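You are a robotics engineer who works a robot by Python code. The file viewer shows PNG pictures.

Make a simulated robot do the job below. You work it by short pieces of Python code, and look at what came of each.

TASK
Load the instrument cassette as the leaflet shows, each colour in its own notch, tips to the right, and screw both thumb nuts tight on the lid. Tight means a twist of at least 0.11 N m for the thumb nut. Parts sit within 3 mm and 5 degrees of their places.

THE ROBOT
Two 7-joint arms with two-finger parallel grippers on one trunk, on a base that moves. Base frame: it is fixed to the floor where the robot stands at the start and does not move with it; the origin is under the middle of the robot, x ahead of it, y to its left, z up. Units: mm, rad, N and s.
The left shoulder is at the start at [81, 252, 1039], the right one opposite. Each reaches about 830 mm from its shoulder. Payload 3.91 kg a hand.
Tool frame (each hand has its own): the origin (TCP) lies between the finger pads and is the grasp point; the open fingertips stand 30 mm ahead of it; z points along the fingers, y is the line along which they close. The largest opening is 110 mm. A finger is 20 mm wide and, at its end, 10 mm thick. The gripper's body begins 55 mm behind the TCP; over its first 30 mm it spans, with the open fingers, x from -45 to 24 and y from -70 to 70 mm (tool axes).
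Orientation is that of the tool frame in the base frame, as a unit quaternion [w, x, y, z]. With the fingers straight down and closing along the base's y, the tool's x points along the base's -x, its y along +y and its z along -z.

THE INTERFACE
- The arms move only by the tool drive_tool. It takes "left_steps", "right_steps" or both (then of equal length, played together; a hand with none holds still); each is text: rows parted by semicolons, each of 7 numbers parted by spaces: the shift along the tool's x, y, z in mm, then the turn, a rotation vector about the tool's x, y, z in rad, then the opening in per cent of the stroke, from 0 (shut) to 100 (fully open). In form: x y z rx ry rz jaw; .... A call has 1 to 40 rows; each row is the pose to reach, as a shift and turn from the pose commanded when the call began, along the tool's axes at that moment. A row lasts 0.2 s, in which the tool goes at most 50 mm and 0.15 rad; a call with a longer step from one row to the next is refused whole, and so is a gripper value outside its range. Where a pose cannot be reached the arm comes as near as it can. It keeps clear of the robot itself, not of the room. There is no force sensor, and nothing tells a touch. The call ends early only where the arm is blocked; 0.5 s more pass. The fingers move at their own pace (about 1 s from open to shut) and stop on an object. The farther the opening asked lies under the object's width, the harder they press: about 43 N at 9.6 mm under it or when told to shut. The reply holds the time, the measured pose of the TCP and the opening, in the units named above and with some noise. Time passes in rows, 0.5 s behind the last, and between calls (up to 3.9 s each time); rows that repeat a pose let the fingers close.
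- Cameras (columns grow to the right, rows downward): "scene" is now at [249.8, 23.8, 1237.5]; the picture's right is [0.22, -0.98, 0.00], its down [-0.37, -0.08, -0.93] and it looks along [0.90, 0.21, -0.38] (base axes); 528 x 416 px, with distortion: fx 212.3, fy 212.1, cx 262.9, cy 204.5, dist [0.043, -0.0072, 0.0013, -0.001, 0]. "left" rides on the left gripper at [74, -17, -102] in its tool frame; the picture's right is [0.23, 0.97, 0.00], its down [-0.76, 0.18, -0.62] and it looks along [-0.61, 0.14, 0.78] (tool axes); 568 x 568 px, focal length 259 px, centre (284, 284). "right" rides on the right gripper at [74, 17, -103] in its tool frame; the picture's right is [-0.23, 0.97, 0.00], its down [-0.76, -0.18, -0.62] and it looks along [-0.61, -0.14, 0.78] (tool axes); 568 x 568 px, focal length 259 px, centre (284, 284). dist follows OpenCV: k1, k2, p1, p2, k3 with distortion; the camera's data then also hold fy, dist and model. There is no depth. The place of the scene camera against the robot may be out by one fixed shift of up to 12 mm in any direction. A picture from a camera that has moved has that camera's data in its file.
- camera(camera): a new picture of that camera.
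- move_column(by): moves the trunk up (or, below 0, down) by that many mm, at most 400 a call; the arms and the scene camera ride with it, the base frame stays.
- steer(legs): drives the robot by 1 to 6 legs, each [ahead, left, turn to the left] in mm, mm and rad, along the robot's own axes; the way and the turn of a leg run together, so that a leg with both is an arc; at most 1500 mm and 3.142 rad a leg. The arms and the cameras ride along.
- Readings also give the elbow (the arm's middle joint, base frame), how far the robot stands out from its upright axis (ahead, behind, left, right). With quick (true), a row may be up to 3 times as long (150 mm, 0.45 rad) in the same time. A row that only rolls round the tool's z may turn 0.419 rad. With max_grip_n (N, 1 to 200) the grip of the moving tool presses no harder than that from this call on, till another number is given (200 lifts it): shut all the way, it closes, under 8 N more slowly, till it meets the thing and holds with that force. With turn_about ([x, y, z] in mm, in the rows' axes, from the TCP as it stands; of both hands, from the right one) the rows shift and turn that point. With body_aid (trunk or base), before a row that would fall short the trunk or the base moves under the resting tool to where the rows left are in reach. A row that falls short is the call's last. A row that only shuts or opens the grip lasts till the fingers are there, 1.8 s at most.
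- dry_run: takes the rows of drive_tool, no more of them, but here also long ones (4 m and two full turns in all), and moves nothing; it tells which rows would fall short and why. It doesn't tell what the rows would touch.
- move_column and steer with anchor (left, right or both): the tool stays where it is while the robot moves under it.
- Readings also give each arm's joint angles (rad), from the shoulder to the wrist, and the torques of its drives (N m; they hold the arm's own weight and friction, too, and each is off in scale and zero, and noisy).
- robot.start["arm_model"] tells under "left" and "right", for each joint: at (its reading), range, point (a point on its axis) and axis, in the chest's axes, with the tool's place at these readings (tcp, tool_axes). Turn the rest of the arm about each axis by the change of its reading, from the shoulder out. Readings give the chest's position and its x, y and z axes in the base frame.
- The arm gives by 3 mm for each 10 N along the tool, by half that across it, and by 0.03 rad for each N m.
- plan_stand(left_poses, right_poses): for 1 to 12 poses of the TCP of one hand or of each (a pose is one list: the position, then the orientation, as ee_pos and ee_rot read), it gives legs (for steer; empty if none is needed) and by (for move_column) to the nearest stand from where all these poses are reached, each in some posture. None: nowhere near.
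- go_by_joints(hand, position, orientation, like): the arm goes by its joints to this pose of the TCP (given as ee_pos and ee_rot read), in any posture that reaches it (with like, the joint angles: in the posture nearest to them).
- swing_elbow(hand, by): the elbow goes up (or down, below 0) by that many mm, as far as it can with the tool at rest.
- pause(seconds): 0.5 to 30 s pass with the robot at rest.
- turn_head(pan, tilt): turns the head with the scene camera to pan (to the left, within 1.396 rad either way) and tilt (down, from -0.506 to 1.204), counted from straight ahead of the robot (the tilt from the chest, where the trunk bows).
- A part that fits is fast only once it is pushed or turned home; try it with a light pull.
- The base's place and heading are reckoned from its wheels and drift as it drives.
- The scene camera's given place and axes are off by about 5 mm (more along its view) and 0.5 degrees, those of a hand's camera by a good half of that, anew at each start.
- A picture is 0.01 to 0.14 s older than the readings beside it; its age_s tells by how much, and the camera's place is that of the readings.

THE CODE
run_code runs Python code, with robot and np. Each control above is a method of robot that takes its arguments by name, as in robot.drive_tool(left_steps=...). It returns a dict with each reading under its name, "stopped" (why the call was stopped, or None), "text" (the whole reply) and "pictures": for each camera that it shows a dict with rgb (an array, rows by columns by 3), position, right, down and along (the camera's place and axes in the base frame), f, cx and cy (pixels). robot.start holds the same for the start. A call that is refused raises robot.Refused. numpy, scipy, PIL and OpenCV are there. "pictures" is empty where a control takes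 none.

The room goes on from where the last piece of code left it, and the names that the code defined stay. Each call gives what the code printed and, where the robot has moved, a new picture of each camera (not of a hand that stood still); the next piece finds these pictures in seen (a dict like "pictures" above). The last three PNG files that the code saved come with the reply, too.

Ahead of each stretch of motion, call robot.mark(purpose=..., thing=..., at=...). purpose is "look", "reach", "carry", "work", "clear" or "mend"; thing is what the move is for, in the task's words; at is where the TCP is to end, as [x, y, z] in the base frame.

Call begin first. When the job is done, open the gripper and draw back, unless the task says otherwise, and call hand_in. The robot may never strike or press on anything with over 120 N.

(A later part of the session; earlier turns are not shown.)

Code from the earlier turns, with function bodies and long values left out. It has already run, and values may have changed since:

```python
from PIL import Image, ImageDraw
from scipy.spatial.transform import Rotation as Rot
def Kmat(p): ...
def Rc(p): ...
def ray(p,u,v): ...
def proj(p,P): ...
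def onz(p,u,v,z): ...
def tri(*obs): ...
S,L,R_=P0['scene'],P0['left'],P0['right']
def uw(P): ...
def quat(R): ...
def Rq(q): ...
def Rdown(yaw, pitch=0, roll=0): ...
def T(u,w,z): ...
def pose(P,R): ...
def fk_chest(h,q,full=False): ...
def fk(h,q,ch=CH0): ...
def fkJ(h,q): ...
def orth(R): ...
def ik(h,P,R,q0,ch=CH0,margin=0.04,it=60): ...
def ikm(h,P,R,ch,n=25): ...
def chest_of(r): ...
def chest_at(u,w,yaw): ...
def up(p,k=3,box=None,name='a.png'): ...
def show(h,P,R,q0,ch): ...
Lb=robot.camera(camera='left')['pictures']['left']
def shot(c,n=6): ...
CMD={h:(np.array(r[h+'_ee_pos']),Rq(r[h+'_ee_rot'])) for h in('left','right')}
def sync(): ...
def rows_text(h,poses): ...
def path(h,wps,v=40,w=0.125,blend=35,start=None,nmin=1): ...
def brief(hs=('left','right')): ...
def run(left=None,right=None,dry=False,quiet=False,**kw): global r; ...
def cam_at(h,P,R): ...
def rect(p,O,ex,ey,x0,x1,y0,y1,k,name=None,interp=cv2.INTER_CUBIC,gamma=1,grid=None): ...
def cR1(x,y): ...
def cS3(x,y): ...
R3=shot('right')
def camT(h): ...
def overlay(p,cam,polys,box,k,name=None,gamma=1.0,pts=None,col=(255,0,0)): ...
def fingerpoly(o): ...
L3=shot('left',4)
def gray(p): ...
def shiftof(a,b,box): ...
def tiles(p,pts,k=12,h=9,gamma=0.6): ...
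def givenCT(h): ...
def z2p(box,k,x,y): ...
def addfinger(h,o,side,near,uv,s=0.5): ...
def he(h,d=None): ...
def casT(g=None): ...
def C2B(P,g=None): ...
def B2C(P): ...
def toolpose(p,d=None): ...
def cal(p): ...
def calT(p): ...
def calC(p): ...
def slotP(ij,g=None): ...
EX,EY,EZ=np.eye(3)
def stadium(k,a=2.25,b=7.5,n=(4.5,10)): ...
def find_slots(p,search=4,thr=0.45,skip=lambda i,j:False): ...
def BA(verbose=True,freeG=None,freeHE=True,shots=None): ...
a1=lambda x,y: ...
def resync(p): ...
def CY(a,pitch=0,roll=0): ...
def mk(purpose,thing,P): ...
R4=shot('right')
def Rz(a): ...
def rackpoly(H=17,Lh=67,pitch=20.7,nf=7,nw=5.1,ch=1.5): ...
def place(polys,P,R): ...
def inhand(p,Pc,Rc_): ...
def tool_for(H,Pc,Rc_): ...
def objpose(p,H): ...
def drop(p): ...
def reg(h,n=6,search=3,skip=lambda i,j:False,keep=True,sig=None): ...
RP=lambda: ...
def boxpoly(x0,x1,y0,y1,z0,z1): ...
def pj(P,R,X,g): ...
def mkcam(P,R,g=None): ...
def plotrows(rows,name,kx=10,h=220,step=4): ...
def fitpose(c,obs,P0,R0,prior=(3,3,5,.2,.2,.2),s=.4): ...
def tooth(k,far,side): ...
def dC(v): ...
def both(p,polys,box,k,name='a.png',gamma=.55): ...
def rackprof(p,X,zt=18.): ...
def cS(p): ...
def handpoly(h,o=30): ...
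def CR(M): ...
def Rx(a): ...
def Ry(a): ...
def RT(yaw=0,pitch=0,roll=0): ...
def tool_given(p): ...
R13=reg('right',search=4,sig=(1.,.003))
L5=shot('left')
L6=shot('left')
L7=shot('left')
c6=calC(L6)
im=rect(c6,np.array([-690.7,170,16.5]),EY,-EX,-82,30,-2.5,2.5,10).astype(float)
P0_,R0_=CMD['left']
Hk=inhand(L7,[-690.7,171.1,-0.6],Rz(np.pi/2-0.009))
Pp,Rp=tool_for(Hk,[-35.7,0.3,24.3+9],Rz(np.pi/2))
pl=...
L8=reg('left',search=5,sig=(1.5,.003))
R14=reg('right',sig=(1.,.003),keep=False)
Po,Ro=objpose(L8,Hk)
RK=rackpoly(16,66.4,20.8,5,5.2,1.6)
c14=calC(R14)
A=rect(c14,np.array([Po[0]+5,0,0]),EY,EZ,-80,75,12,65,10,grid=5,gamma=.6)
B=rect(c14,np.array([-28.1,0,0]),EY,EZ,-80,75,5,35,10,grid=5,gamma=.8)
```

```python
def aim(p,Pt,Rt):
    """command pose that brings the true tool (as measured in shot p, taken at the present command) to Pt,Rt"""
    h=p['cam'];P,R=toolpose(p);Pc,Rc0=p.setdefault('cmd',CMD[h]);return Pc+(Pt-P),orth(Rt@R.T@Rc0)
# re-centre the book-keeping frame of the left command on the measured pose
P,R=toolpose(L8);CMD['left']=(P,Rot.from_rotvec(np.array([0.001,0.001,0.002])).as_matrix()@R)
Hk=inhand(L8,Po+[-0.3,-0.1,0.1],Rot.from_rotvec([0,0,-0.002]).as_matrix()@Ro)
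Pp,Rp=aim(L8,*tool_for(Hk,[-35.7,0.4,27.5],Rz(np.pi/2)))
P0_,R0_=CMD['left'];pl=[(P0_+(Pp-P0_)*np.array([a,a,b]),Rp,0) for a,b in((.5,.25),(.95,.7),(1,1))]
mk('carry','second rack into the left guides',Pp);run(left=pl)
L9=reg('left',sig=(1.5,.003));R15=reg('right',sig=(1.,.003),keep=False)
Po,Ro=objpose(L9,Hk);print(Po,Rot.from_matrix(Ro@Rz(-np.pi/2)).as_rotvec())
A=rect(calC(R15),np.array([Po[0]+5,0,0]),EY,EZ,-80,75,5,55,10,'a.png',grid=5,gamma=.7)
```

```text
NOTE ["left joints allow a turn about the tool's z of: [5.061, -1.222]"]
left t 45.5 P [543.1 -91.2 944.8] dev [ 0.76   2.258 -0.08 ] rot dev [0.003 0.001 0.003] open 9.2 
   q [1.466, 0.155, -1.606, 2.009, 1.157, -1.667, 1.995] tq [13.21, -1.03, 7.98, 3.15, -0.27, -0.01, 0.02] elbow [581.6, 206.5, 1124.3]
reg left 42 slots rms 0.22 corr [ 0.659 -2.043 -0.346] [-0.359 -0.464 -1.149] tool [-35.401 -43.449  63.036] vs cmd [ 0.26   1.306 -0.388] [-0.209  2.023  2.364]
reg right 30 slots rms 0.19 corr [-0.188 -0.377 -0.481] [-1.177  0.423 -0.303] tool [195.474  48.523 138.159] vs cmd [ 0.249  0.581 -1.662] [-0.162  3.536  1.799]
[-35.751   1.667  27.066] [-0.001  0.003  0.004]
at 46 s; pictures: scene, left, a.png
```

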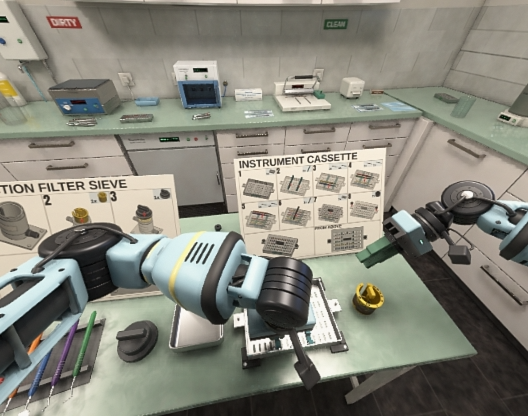

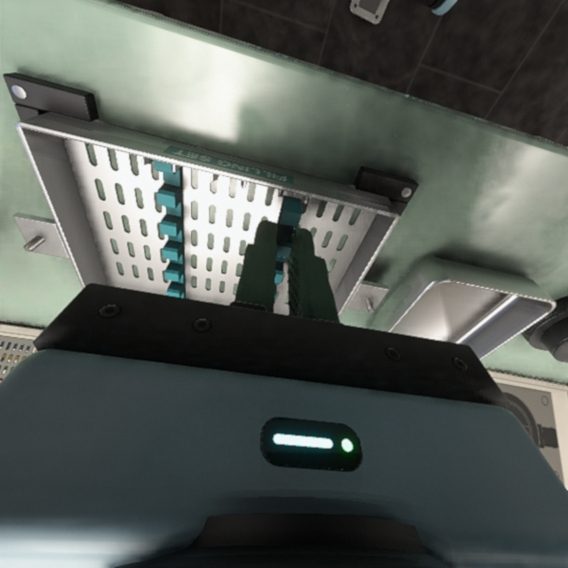

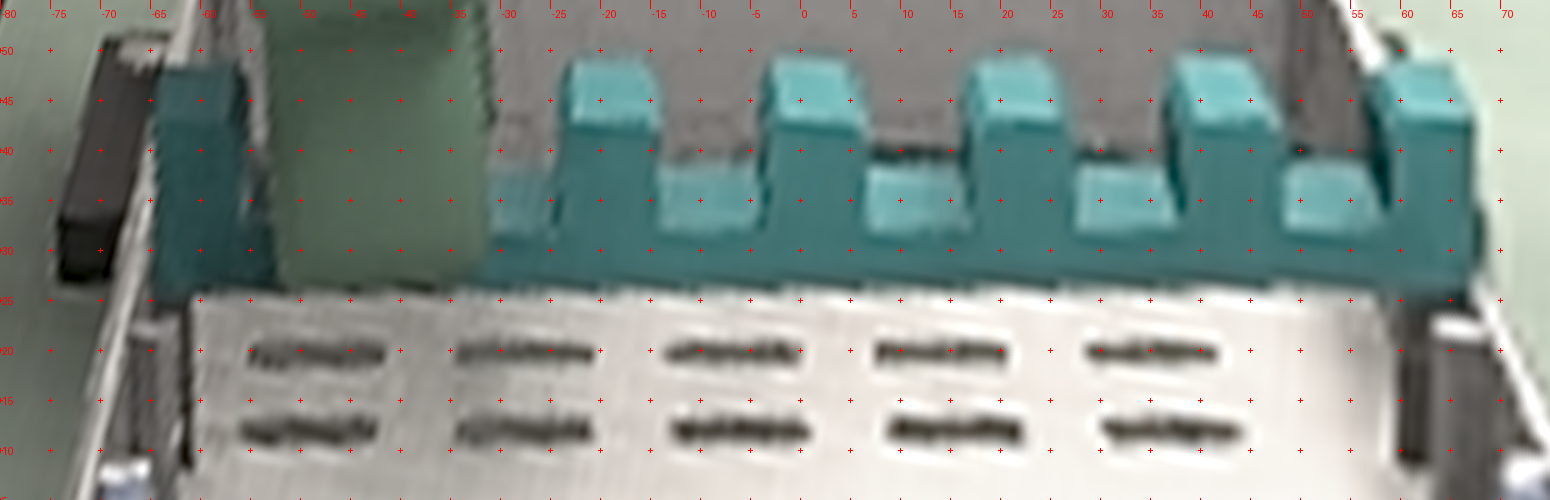

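```python
P0_,R0_=CMD['left'];R1_=Rot.from_rotvec(dC([0,-.002,-.003])).as_matrix()@R0_
pl=[(P0_+dC(v),R1_,0) for v in[(0,-1.1,-.3),(0,-1.1,-2),(0,-1.1,-5),(0,-1.05,-9),(0,-1,-14),(0,-1,-19),(0,-1,-23),(0,-1,-25.5)]]
mk('carry','second rack into the left guides',pl[-1][0]);run(left=pl)
L10=reg('left',sig=(1.5,.003));R16=reg('right',sig=(1.,.003),keep=False)
Po,Ro=objpose(L10,Hk);print(Po,Rot.from_matrix(Ro@Rz(-np.pi/2)).as_rotvec())
A=rect(calC(R16),np.array([Po[0]+5,0,0]),EY,EZ,-80,75,-8,35,10,'a.png',grid=5,gamma=.7)
```

```text
NOTE ["left joints allow a turn about the tool's z of: [5.061, -1.222]"]
left t 47.4 P [541.8 -95.1 920.6] dev [ 0.447 -1.483  1.22 ] rot dev [0.005 0.002 0.004] open 9.2 
   q [1.428, 0.154, -1.646, 1.976, 1.103, -1.632, 1.979] tq [13.1, -2.68, 8.21, 2.74, -0.67, 0.38, 0.04] elbow [574.5, 207.5, 1113.0]
reg left 32 slots rms 0.26 corr [0.822 0.967 0.108] [ 1.205 -1.556 -3.03 ] tool [-35.287 -44.39   38.322] vs cmd [0.373 1.365 0.397] [1.23  6.77  1.241]
reg right 18 slots rms 0.25 corr [-0.761  0.127 -0.586] [-1.699  0.727 -1.773] tool [193.96   48.173 138.227] vs cmd [-1.266  0.231 -1.594] [-1.981  3.379  0.837]
[-35.55    0.779   2.416] [0.    0.006 0.   ]
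at 47 s; pictures: scene, left, a.png
```

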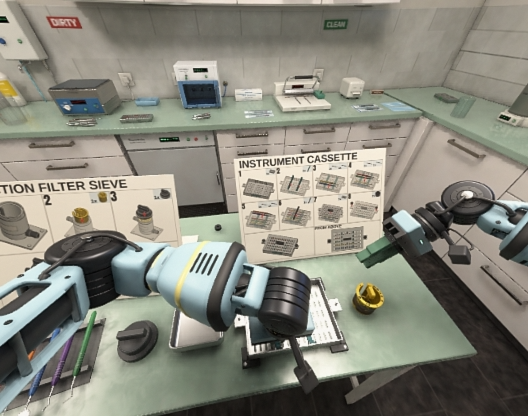

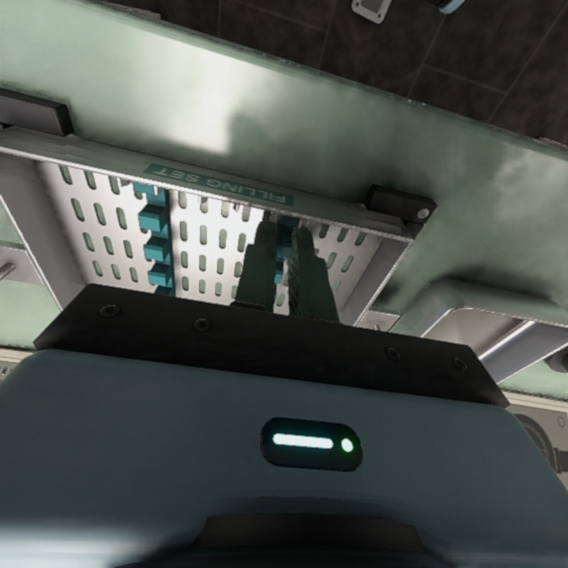

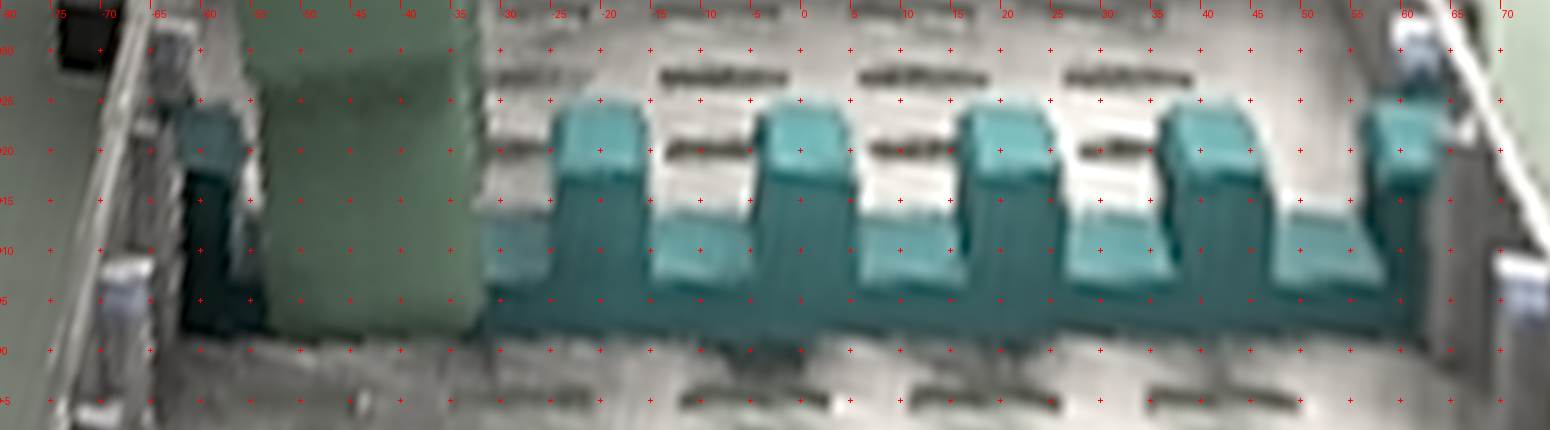

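```python
P0_,R0_=CMD['left']
pl=[(P0_+dC(v),R0_,0) for v in[(0,.2,-3),(0,.3,-6),(0,.3,-8),(0,.3,-8)]]
mk('work','press the rack home',pl[-1][0]);run(left=pl)
L11=reg('left',sig=(1.5,.003),keep=False);R17=shot('right');R17['d']=R16['d'];R17['r']=R16['r']
pl=[(P0_+dC(v),R0_,0) for v in[(0,.3,-3),(0,.3,0.5),(0,.3,1.5)]]
mk('work','try the rack with a light pull',pl[-1][0]);run(left=pl)
L12=reg('left',sig=(1.5,.003),keep=False);R18=shot('right')
def fixcam(p,ref,box=(190,10,290,230)):
    """calibrated camera of a still hand, carried over from ref with the picture's own shift"""
    q=dict(ref);q['f32']=p['f32'];q['rgb']=p['rgb'];s=shiftof(ref,p,box);q['cx']=ref['cx']+s[0];q['cy']=ref['cy']+s[1];return q
cref=calC(R13)
Image.fromarray(np.vstack([rect(fixcam(p,cref,(180,15,255,235)),np.array([-30.7,0,0]),EY,EZ,-80,75,-5,30,10,grid=5,gamma=.7) for p in(R16,R17,R18)])).save('a.png')
```

```text
NOTE ["left joints allow a turn about the tool's z of: [5.061, -1.222]"]
left t 48.3 P [542.4 -94.7 918.7] dev [ 0.751 -1.131  7.32 ] rot dev [ 0.001 -0.003  0.004] open 9.2 
   q [1.424, 0.154, -1.648, 1.974, 1.098, -1.63, 1.977] tq [9.13, -2.18, 3.25, 0.86, -0.35, 1.03, 0.07] elbow [574.3, 205.5, 1111.3]
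reg left 32 slots rms 0.26 corr [0.379 0.354 0.975] [ 2.3   -0.725 -3.444] tool [-35.386 -44.434  37.343] vs cmd [0.274 1.02  7.418] [4.097 3.785 1.002]
NOTE ["left joints allow a turn about the tool's z of: [5.061, -1.222]"]
left t 49.3 P [542.1 -93.6 921.5] dev [ 0.451 -0.031  0.62 ] rot dev [ 0.003 -0.001  0.004] open 9.2 
   q [1.429, 0.155, -1.639, 1.979, 1.105, -1.637, 1.977] tq [13.61, -1.63, 8.78, 3.05, -0.37, 0.06, 0.02] elbow [575.2, 207.9, 1110.6]
reg left 33 slots rms 0.26 corr [0.159 0.064 0.099] [ 1.697 -1.101 -1.24 ] tool [-35.511 -44.362  40.228] vs cmd [0.15  1.092 0.803] [1.727 4.425 3.635]
at 49 s; pictures: scene, a.png
```

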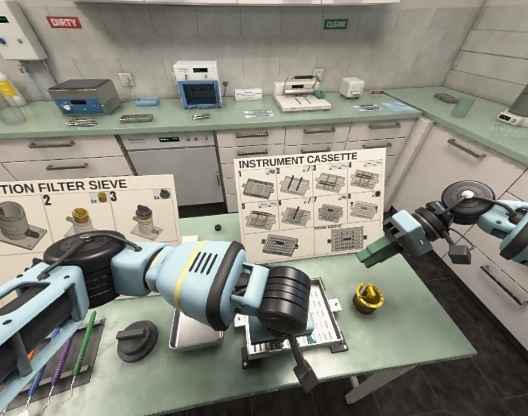

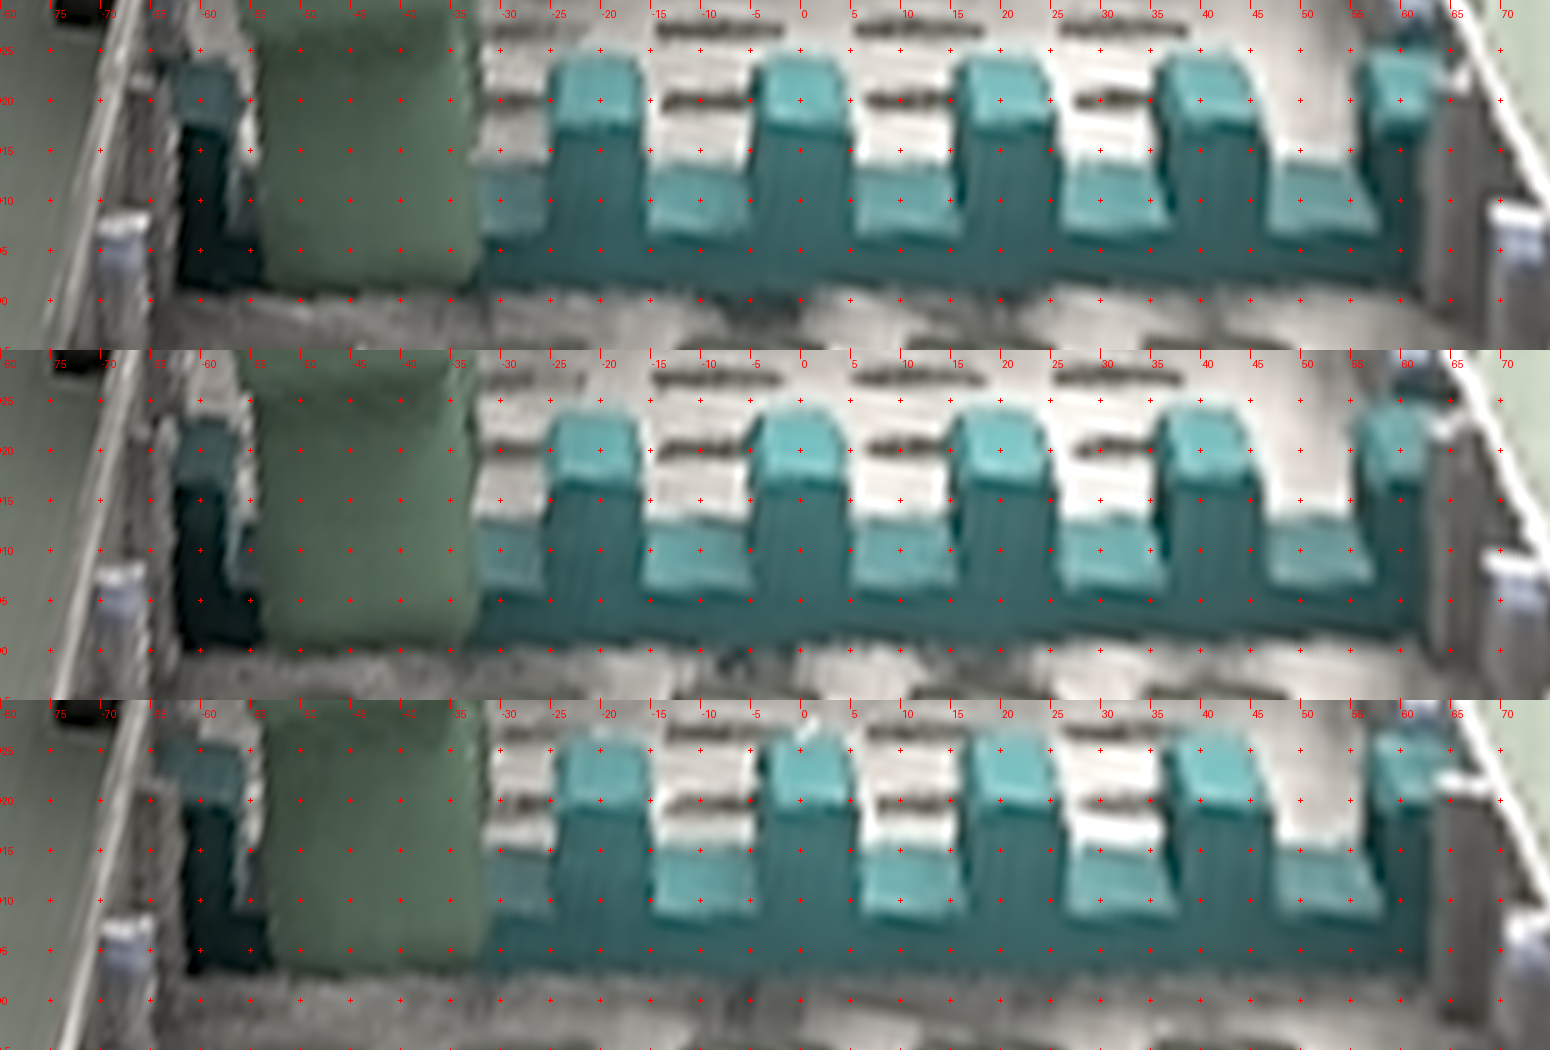

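```python
L['r']=None;Lb['r']=None
A=rect(calC(L),np.array([0,0,14.]),EX,EY,-630,-420,-125,90,4,grid=10);B=rect(calC(L3),np.array([0,0,14.]),EX,EY,-630,-420,-125,90,4,grid=10)
Image.fromarray(np.hstack([A,B])).save('a.png')
A=rect(calT(R3),np.array([9.3,0,0]),EY,-EZ,-40,40,-36,20,10,grid=5,gamma=.7);B=rect(calT(R4),np.array([9.3,0,0]),EY,-EZ,-40,40,-36,20,10,grid=5,gamma=.7)
C=rect(calT(L5),np.array([9.3,0,0]),EY,-EZ,-40,40,-36,20,10,grid=5,gamma=.7);D=rect(calT(L8),np.array([9.3,0,0]),EY,-EZ,-40,40,-36,20,10,grid=5,gamma=.7)
Image.fromarray(np.vstack([np.hstack([A,B]),np.hstack([C,D])])).save('b.png')
```

```text
at 49 s; pictures: a.png, b.png
```

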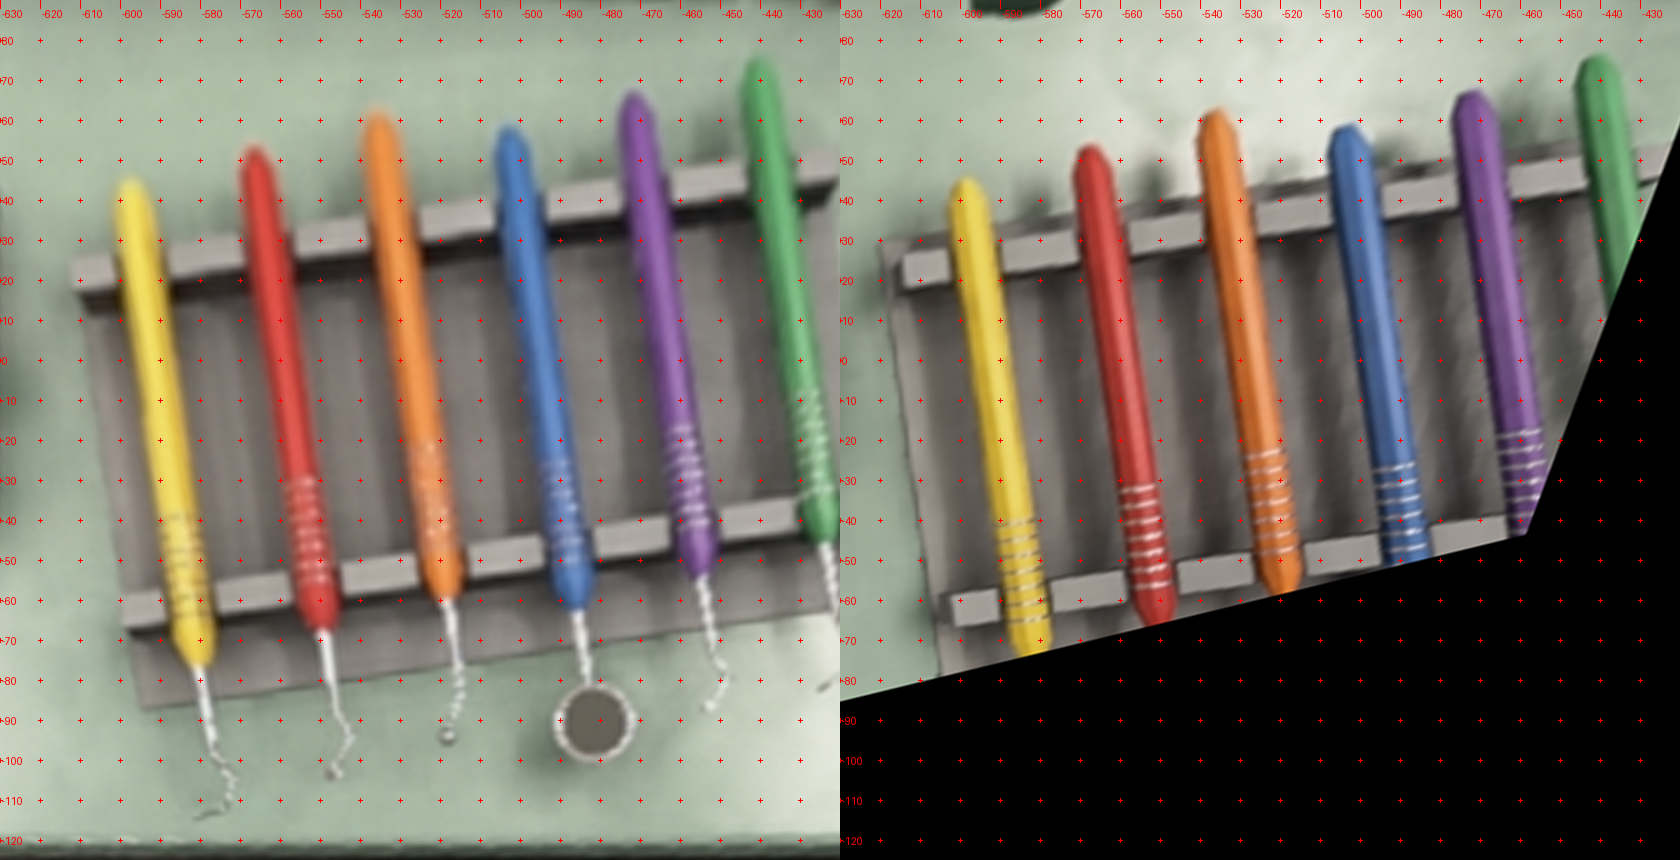

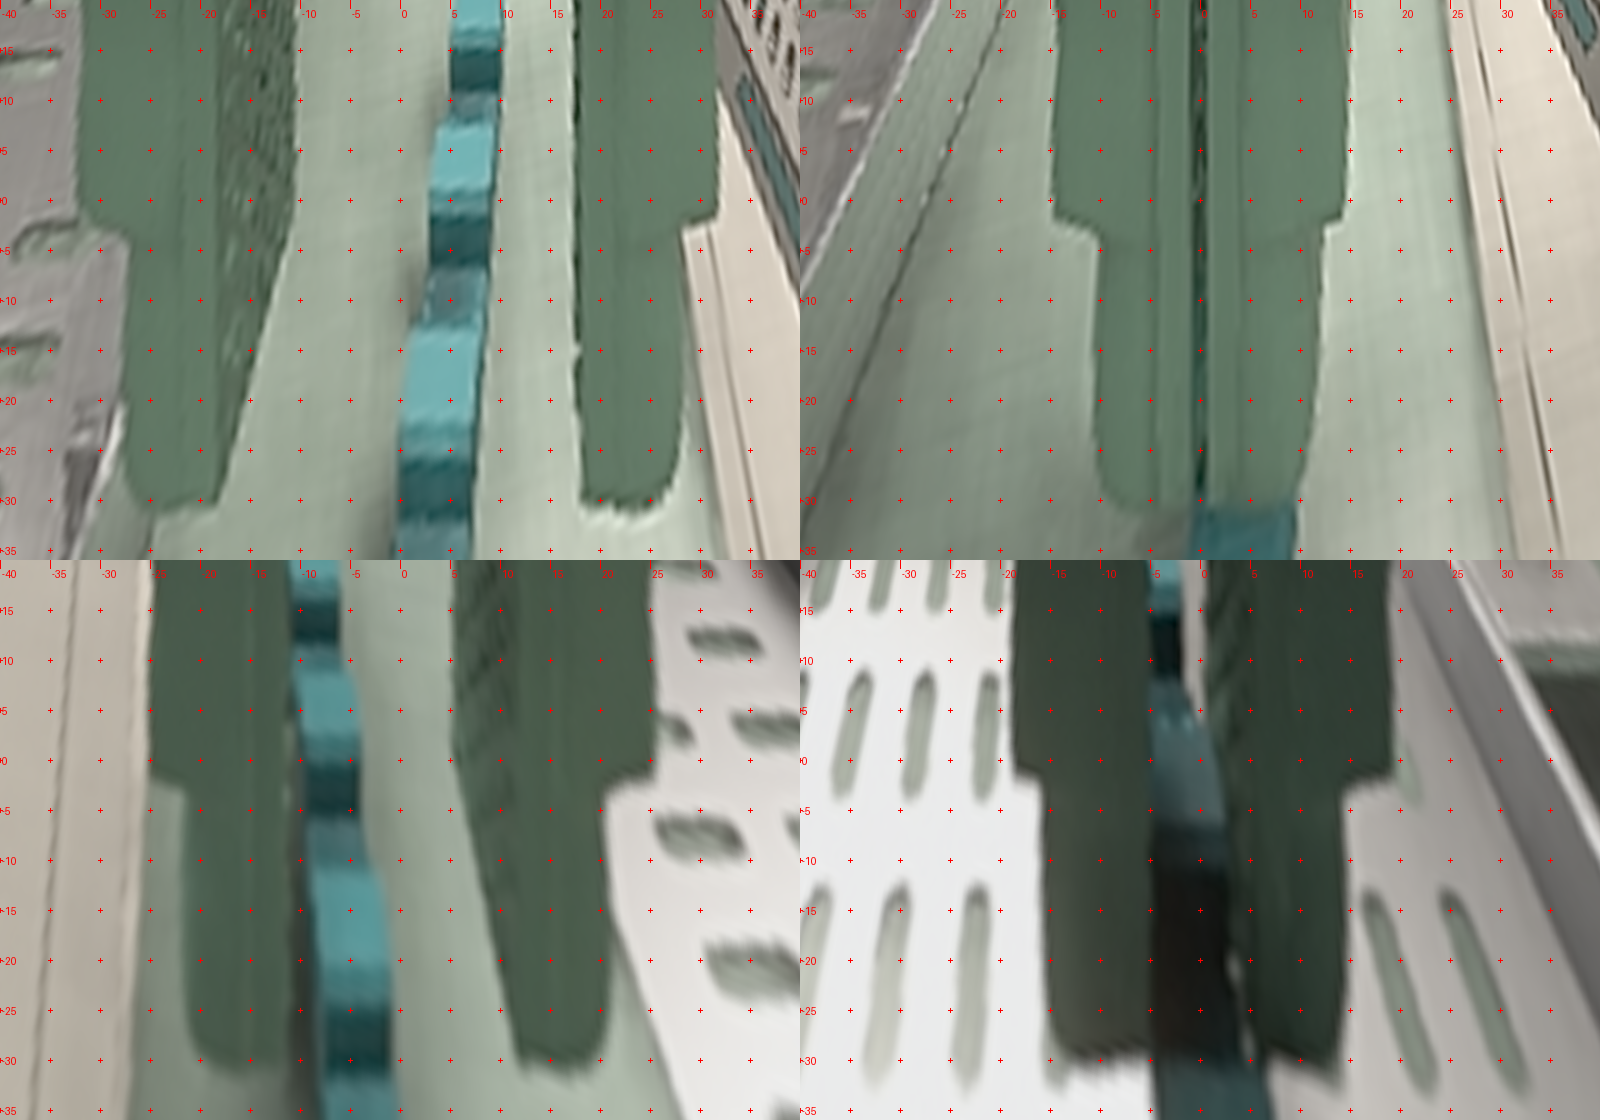

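```python
P0_,R0_=CMD['left']
Pd=P0_+dC([0,0,-2.8])
Rg=RT(-np.pi+0.14);Ppre=C2B([-501.6,49,90])
pl=[(Pd,R0_,0),(Pd,R0_,0),(Pd,R0_,19)]
mk('clear','second rack',Pd);run(left=pl,quiet=True)
pl=path('left',[(Pd+[0,0,60],R0_,19),(C2B([-130,-10,125]),RT(-0.8),19),(C2B([-340,30,135]),RT(-2.0),19),(C2B([-480,47,115]),RT(-2.85),19),(Ppre,Rg,19)],v=40,w=.143)
run(left=pl,dry=True)
mk('reach','blue instrument',Ppre);run(left=pl)
L13=shot('left',8);R19=reg('right',sig=(1.,.003),keep=False)
up(L13,2.4,(0,0,568,400),'a.png');rect(calC(L13),np.array([0,0,14.]),EX,EY,-620,-420,-110,90,6,'b.png',grid=10);print(B2C(toolpose(L13)[0]),calC(L13)['position'])
up(R19,4,(170,0,420,240),'c.png')
```

```text
NOTE ["left joints allow a turn about the tool's z of: [5.061, -1.222]"]
25 rows: every row is in reach
NOTE ["left joints allow a turn about the tool's z of: [0.698, -5.236]"]
left t 55.6 P [563.1 379.6 970.4] dev [ 1.848 -1.843 -1.055] rot dev [-0.     0.002  0.002] open 21.1 
   q [1.522, 1.56, -1.543, 2.126, 1.436, -1.363, -2.274] tq [6.88, 3.94, 7.82, 1.57, -0.25, -0.01, 0.04] elbow [295.6, 517.0, 1228.4]
reg right 36 slots rms 0.22 corr [-1.174  0.853 -0.635] [-1.765  0.447  0.09 ] tool [193.874  48.164 137.979] vs cmd [-1.351  0.222 -1.842] [-1.849  3.398  2.664]
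[-500.391   50.458   88.399] [-526.86   120.052  193.399]
at 56 s; pictures: scene, left, a.png, b.png, c.png
```

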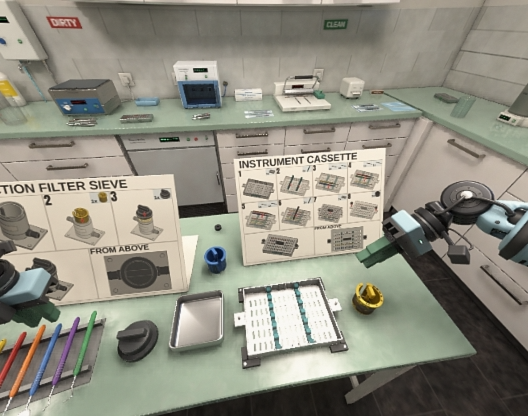

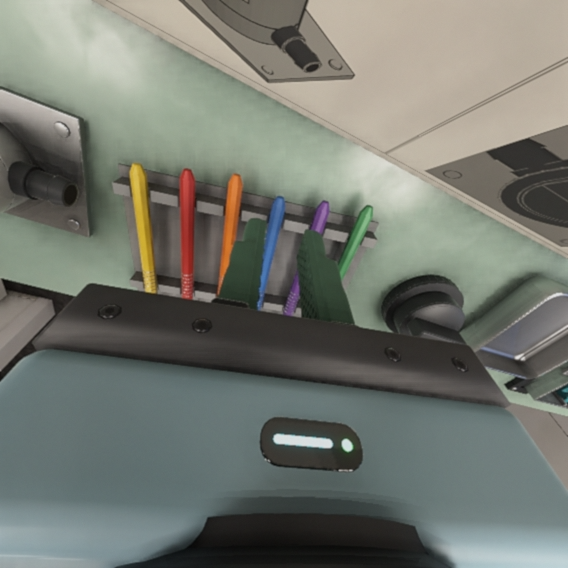

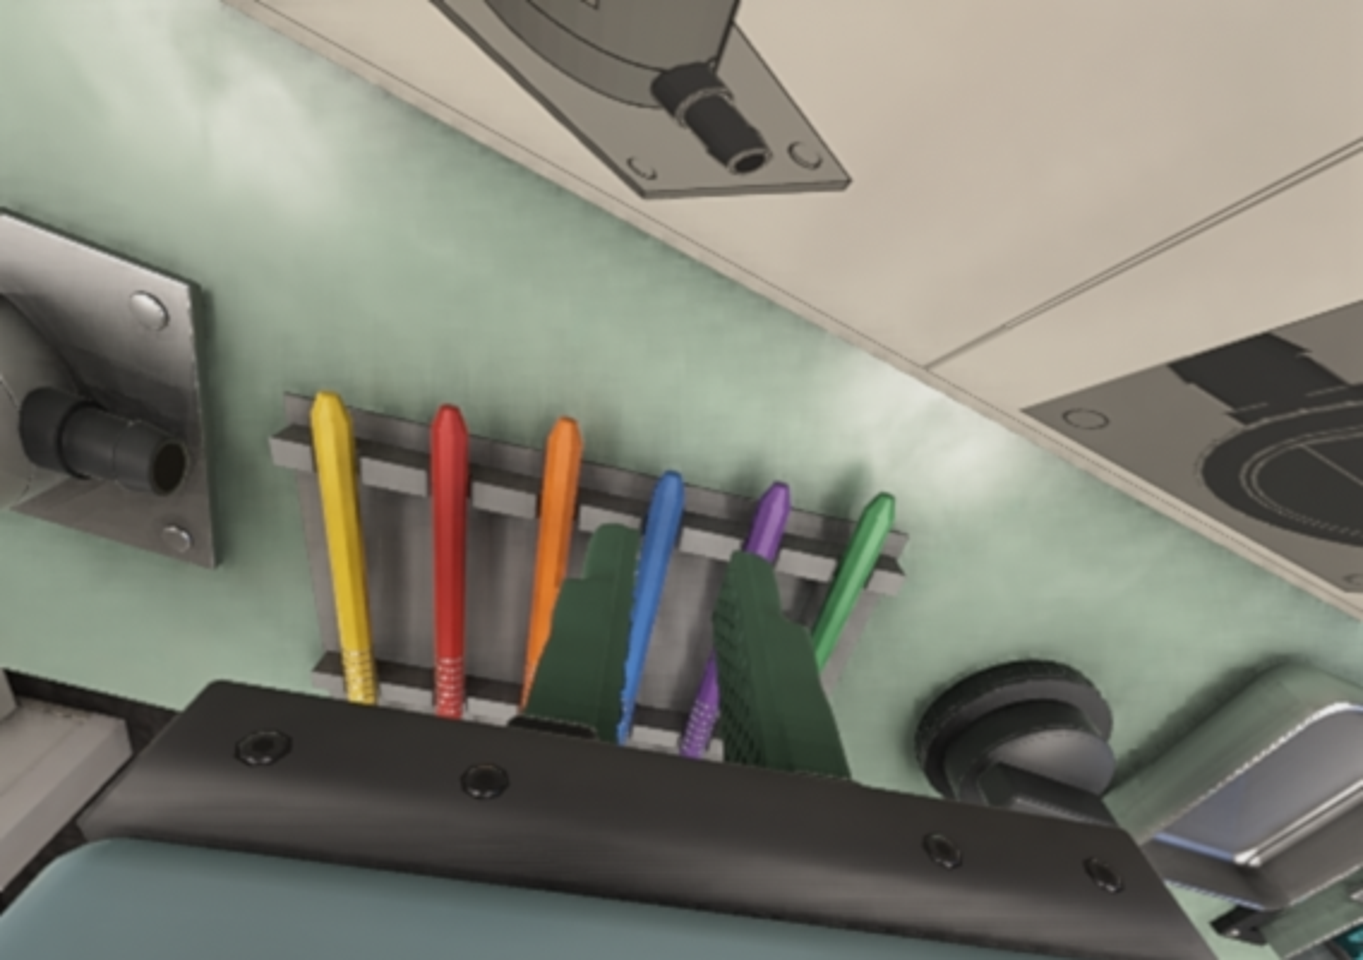

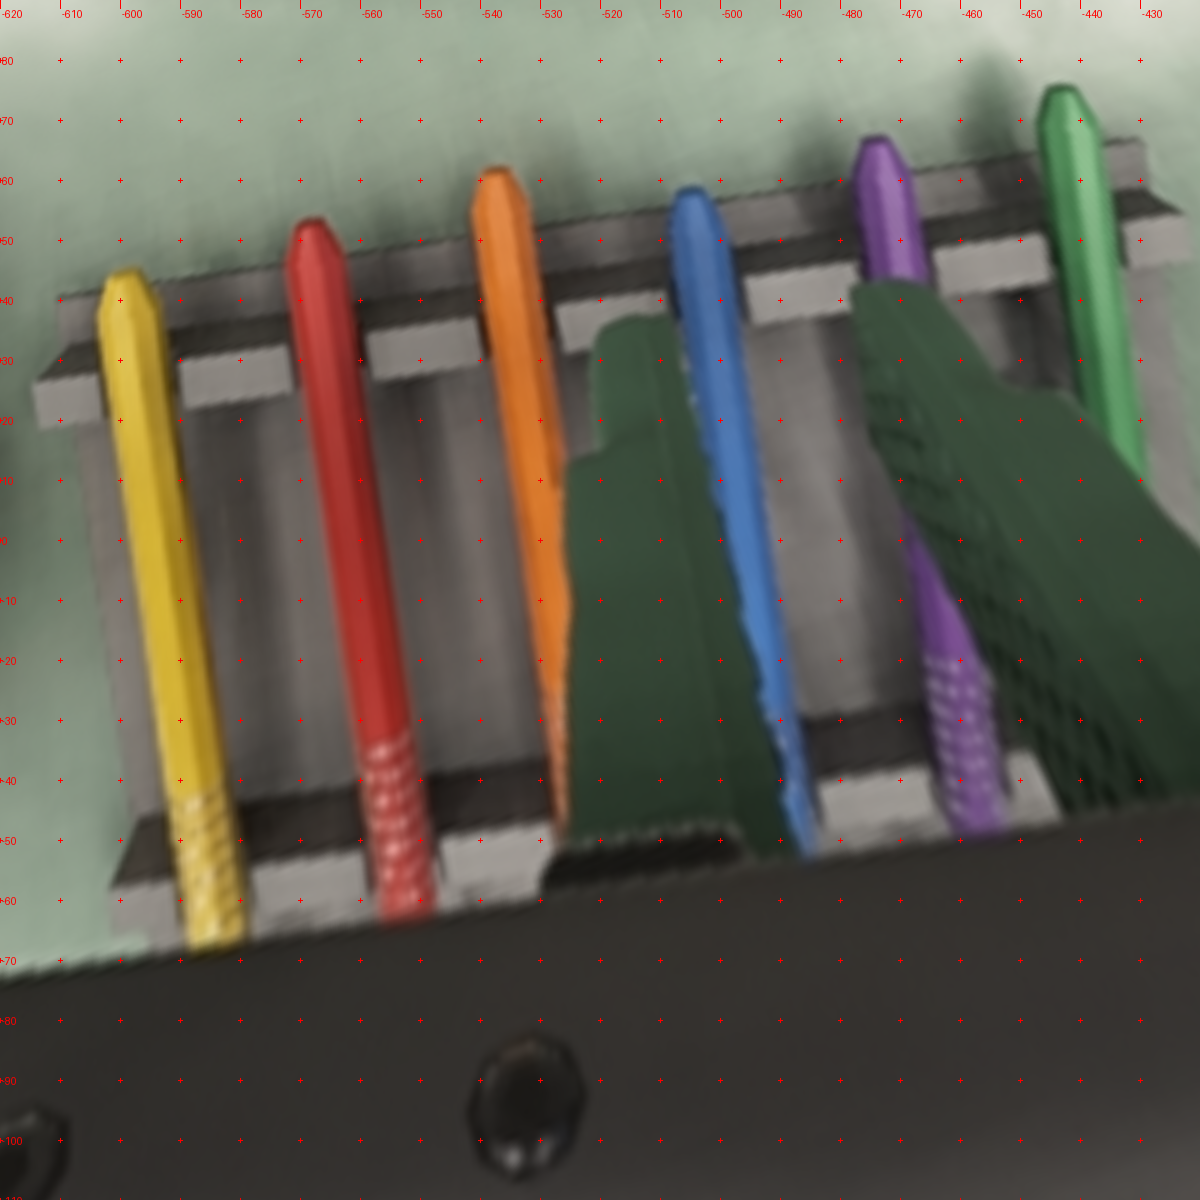

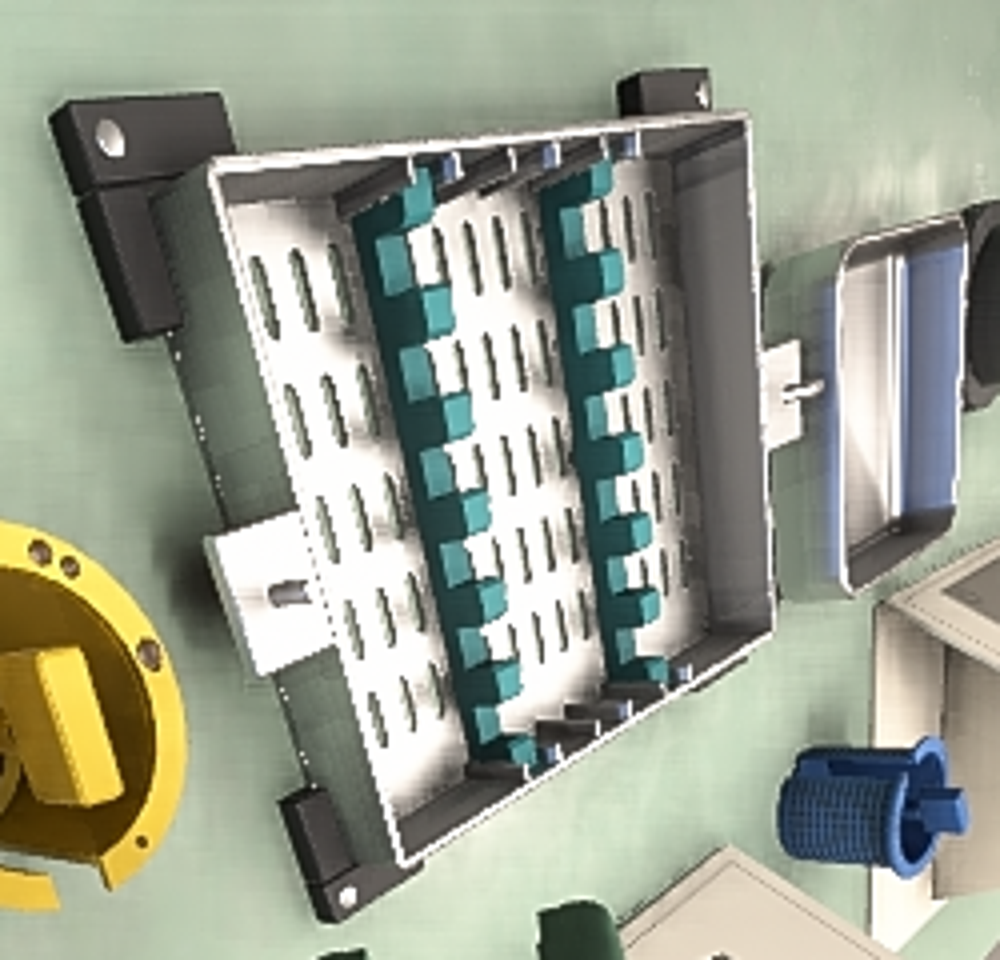

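```python
Pg,Rg=aim(L13,C2B([-504.2,54.2,39.0]),RT(-np.pi+0.137));P0_=CMD['left'][0]
pl=[(P0_+(Pg-P0_)*np.array([a,a,s]),Rg,19) for a,s in((.4,.12),(.9,.38),(1,.64),(1,.84),(1,.96),(1,1))]
mk('reach','blue instrument',Pg);run(left=pl)
L14=shot('left',8);print(B2C(toolpose(L14)[0]),calC(L14)['position'])
up(L14,4,(100,140,440,340),'a.png');rect(calC(L14),np.array([0,0,12.5]),EX,EY,-620,-420,-20,90,7,'b.png',grid=10);
```

```text
NOTE ["left joints allow a turn about the tool's z of: [0.698, -5.236]"]
left t 57.1 P [564.8 384.9 923.2] dev [ 0.456 -0.896  1.144] rot dev [ 0.    -0.001  0.007] open 21.1 
   q [1.433, 1.524, -1.595, 2.066, 1.358, -1.234, -2.272] tq [6.8, 5.34, 7.61, 1.55, -0.22, 0.01, 0.04] elbow [306.0, 516.2, 1223.3]
[-504.416   52.729   41.026] [-530.834  121.473  146.597]
at 57 s; pictures: scene, left, a.png, b.png
```

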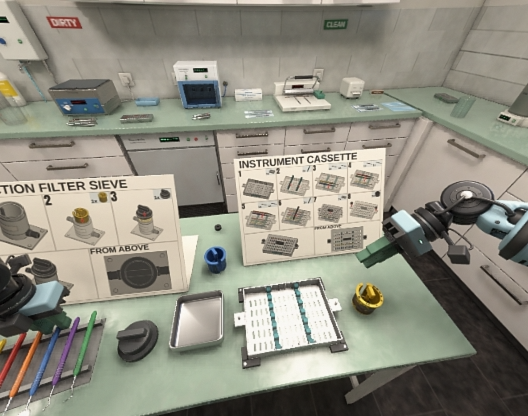

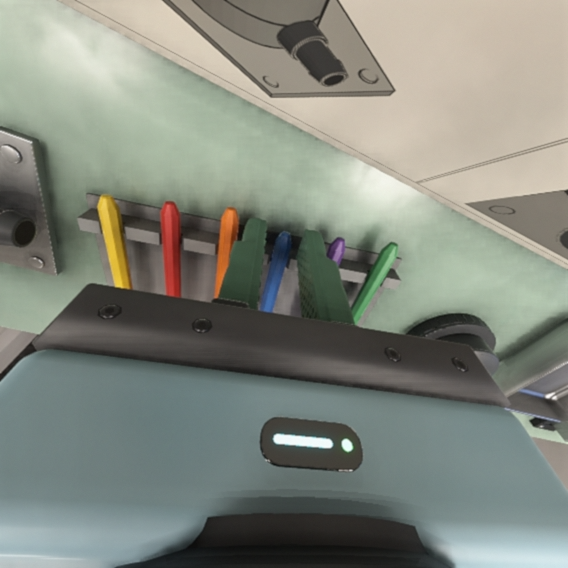

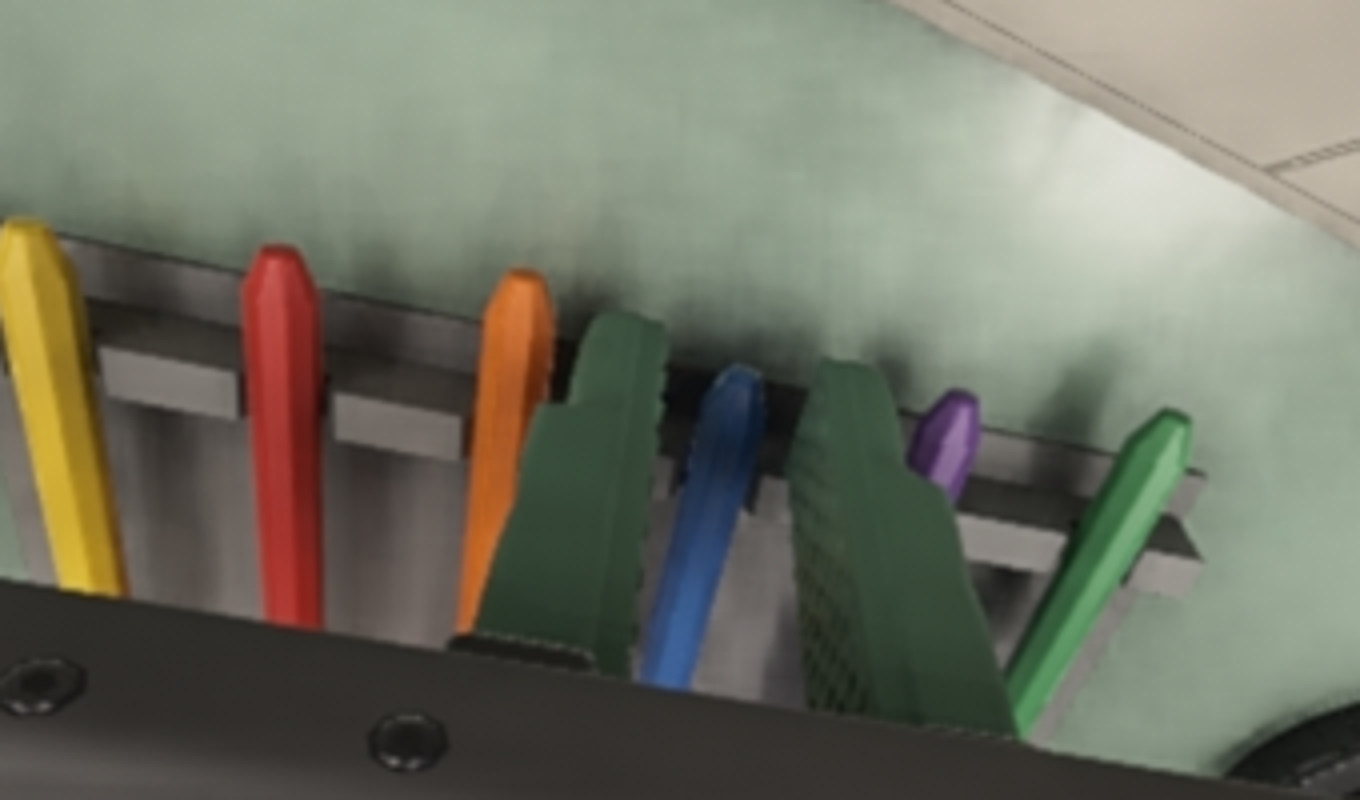

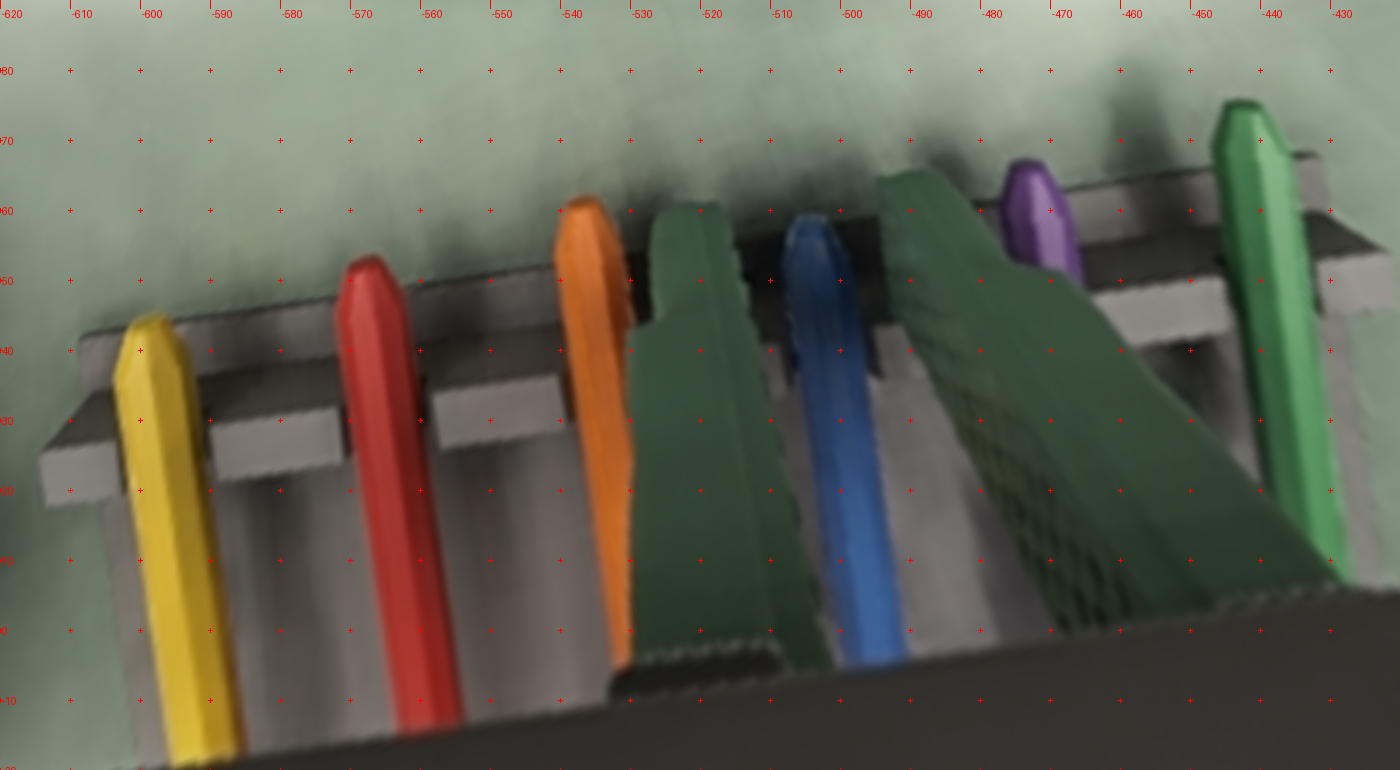

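```python
P0_,R0_=CMD['left'];Pg=P0_+dC([0.8,0.5,-2.3])
mk('reach','blue instrument',Pg);run(left=[(Pg,R0_,19),(Pg,R0_,19),(Pg,R0_,0)],max_grip_n=16)
L15=shot('left',8);print(B2C(toolpose(L15)[0]),calC(L15)['position'])
up(L15,4,(100,140,440,340),'a.png');rect(calC(L15),np.array([0,0,12.5]),EX,EY,-620,-420,-20,90,7,'b.png',grid=10);
```

```text
NOTE ["left joints allow a turn about the tool's z of: [0.698, -5.236]"]
left t 58.7 P [564.6 384.8 921.2] dev [-0.365 -0.285  1.444] rot dev [ 0.003 -0.002  0.001] open 8.3 
   q [1.429, 1.518, -1.597, 2.063, 1.354, -1.23, -2.276] tq [6.8, 5.38, 7.74, 1.82, -0.22, -0.08, 0.05] elbow [306.7, 515.2, 1219.1]
[-504.785   53.136   39.315] [-530.764  121.883  144.993]
at 59 s; pictures: scene, left, a.png, b.png
```

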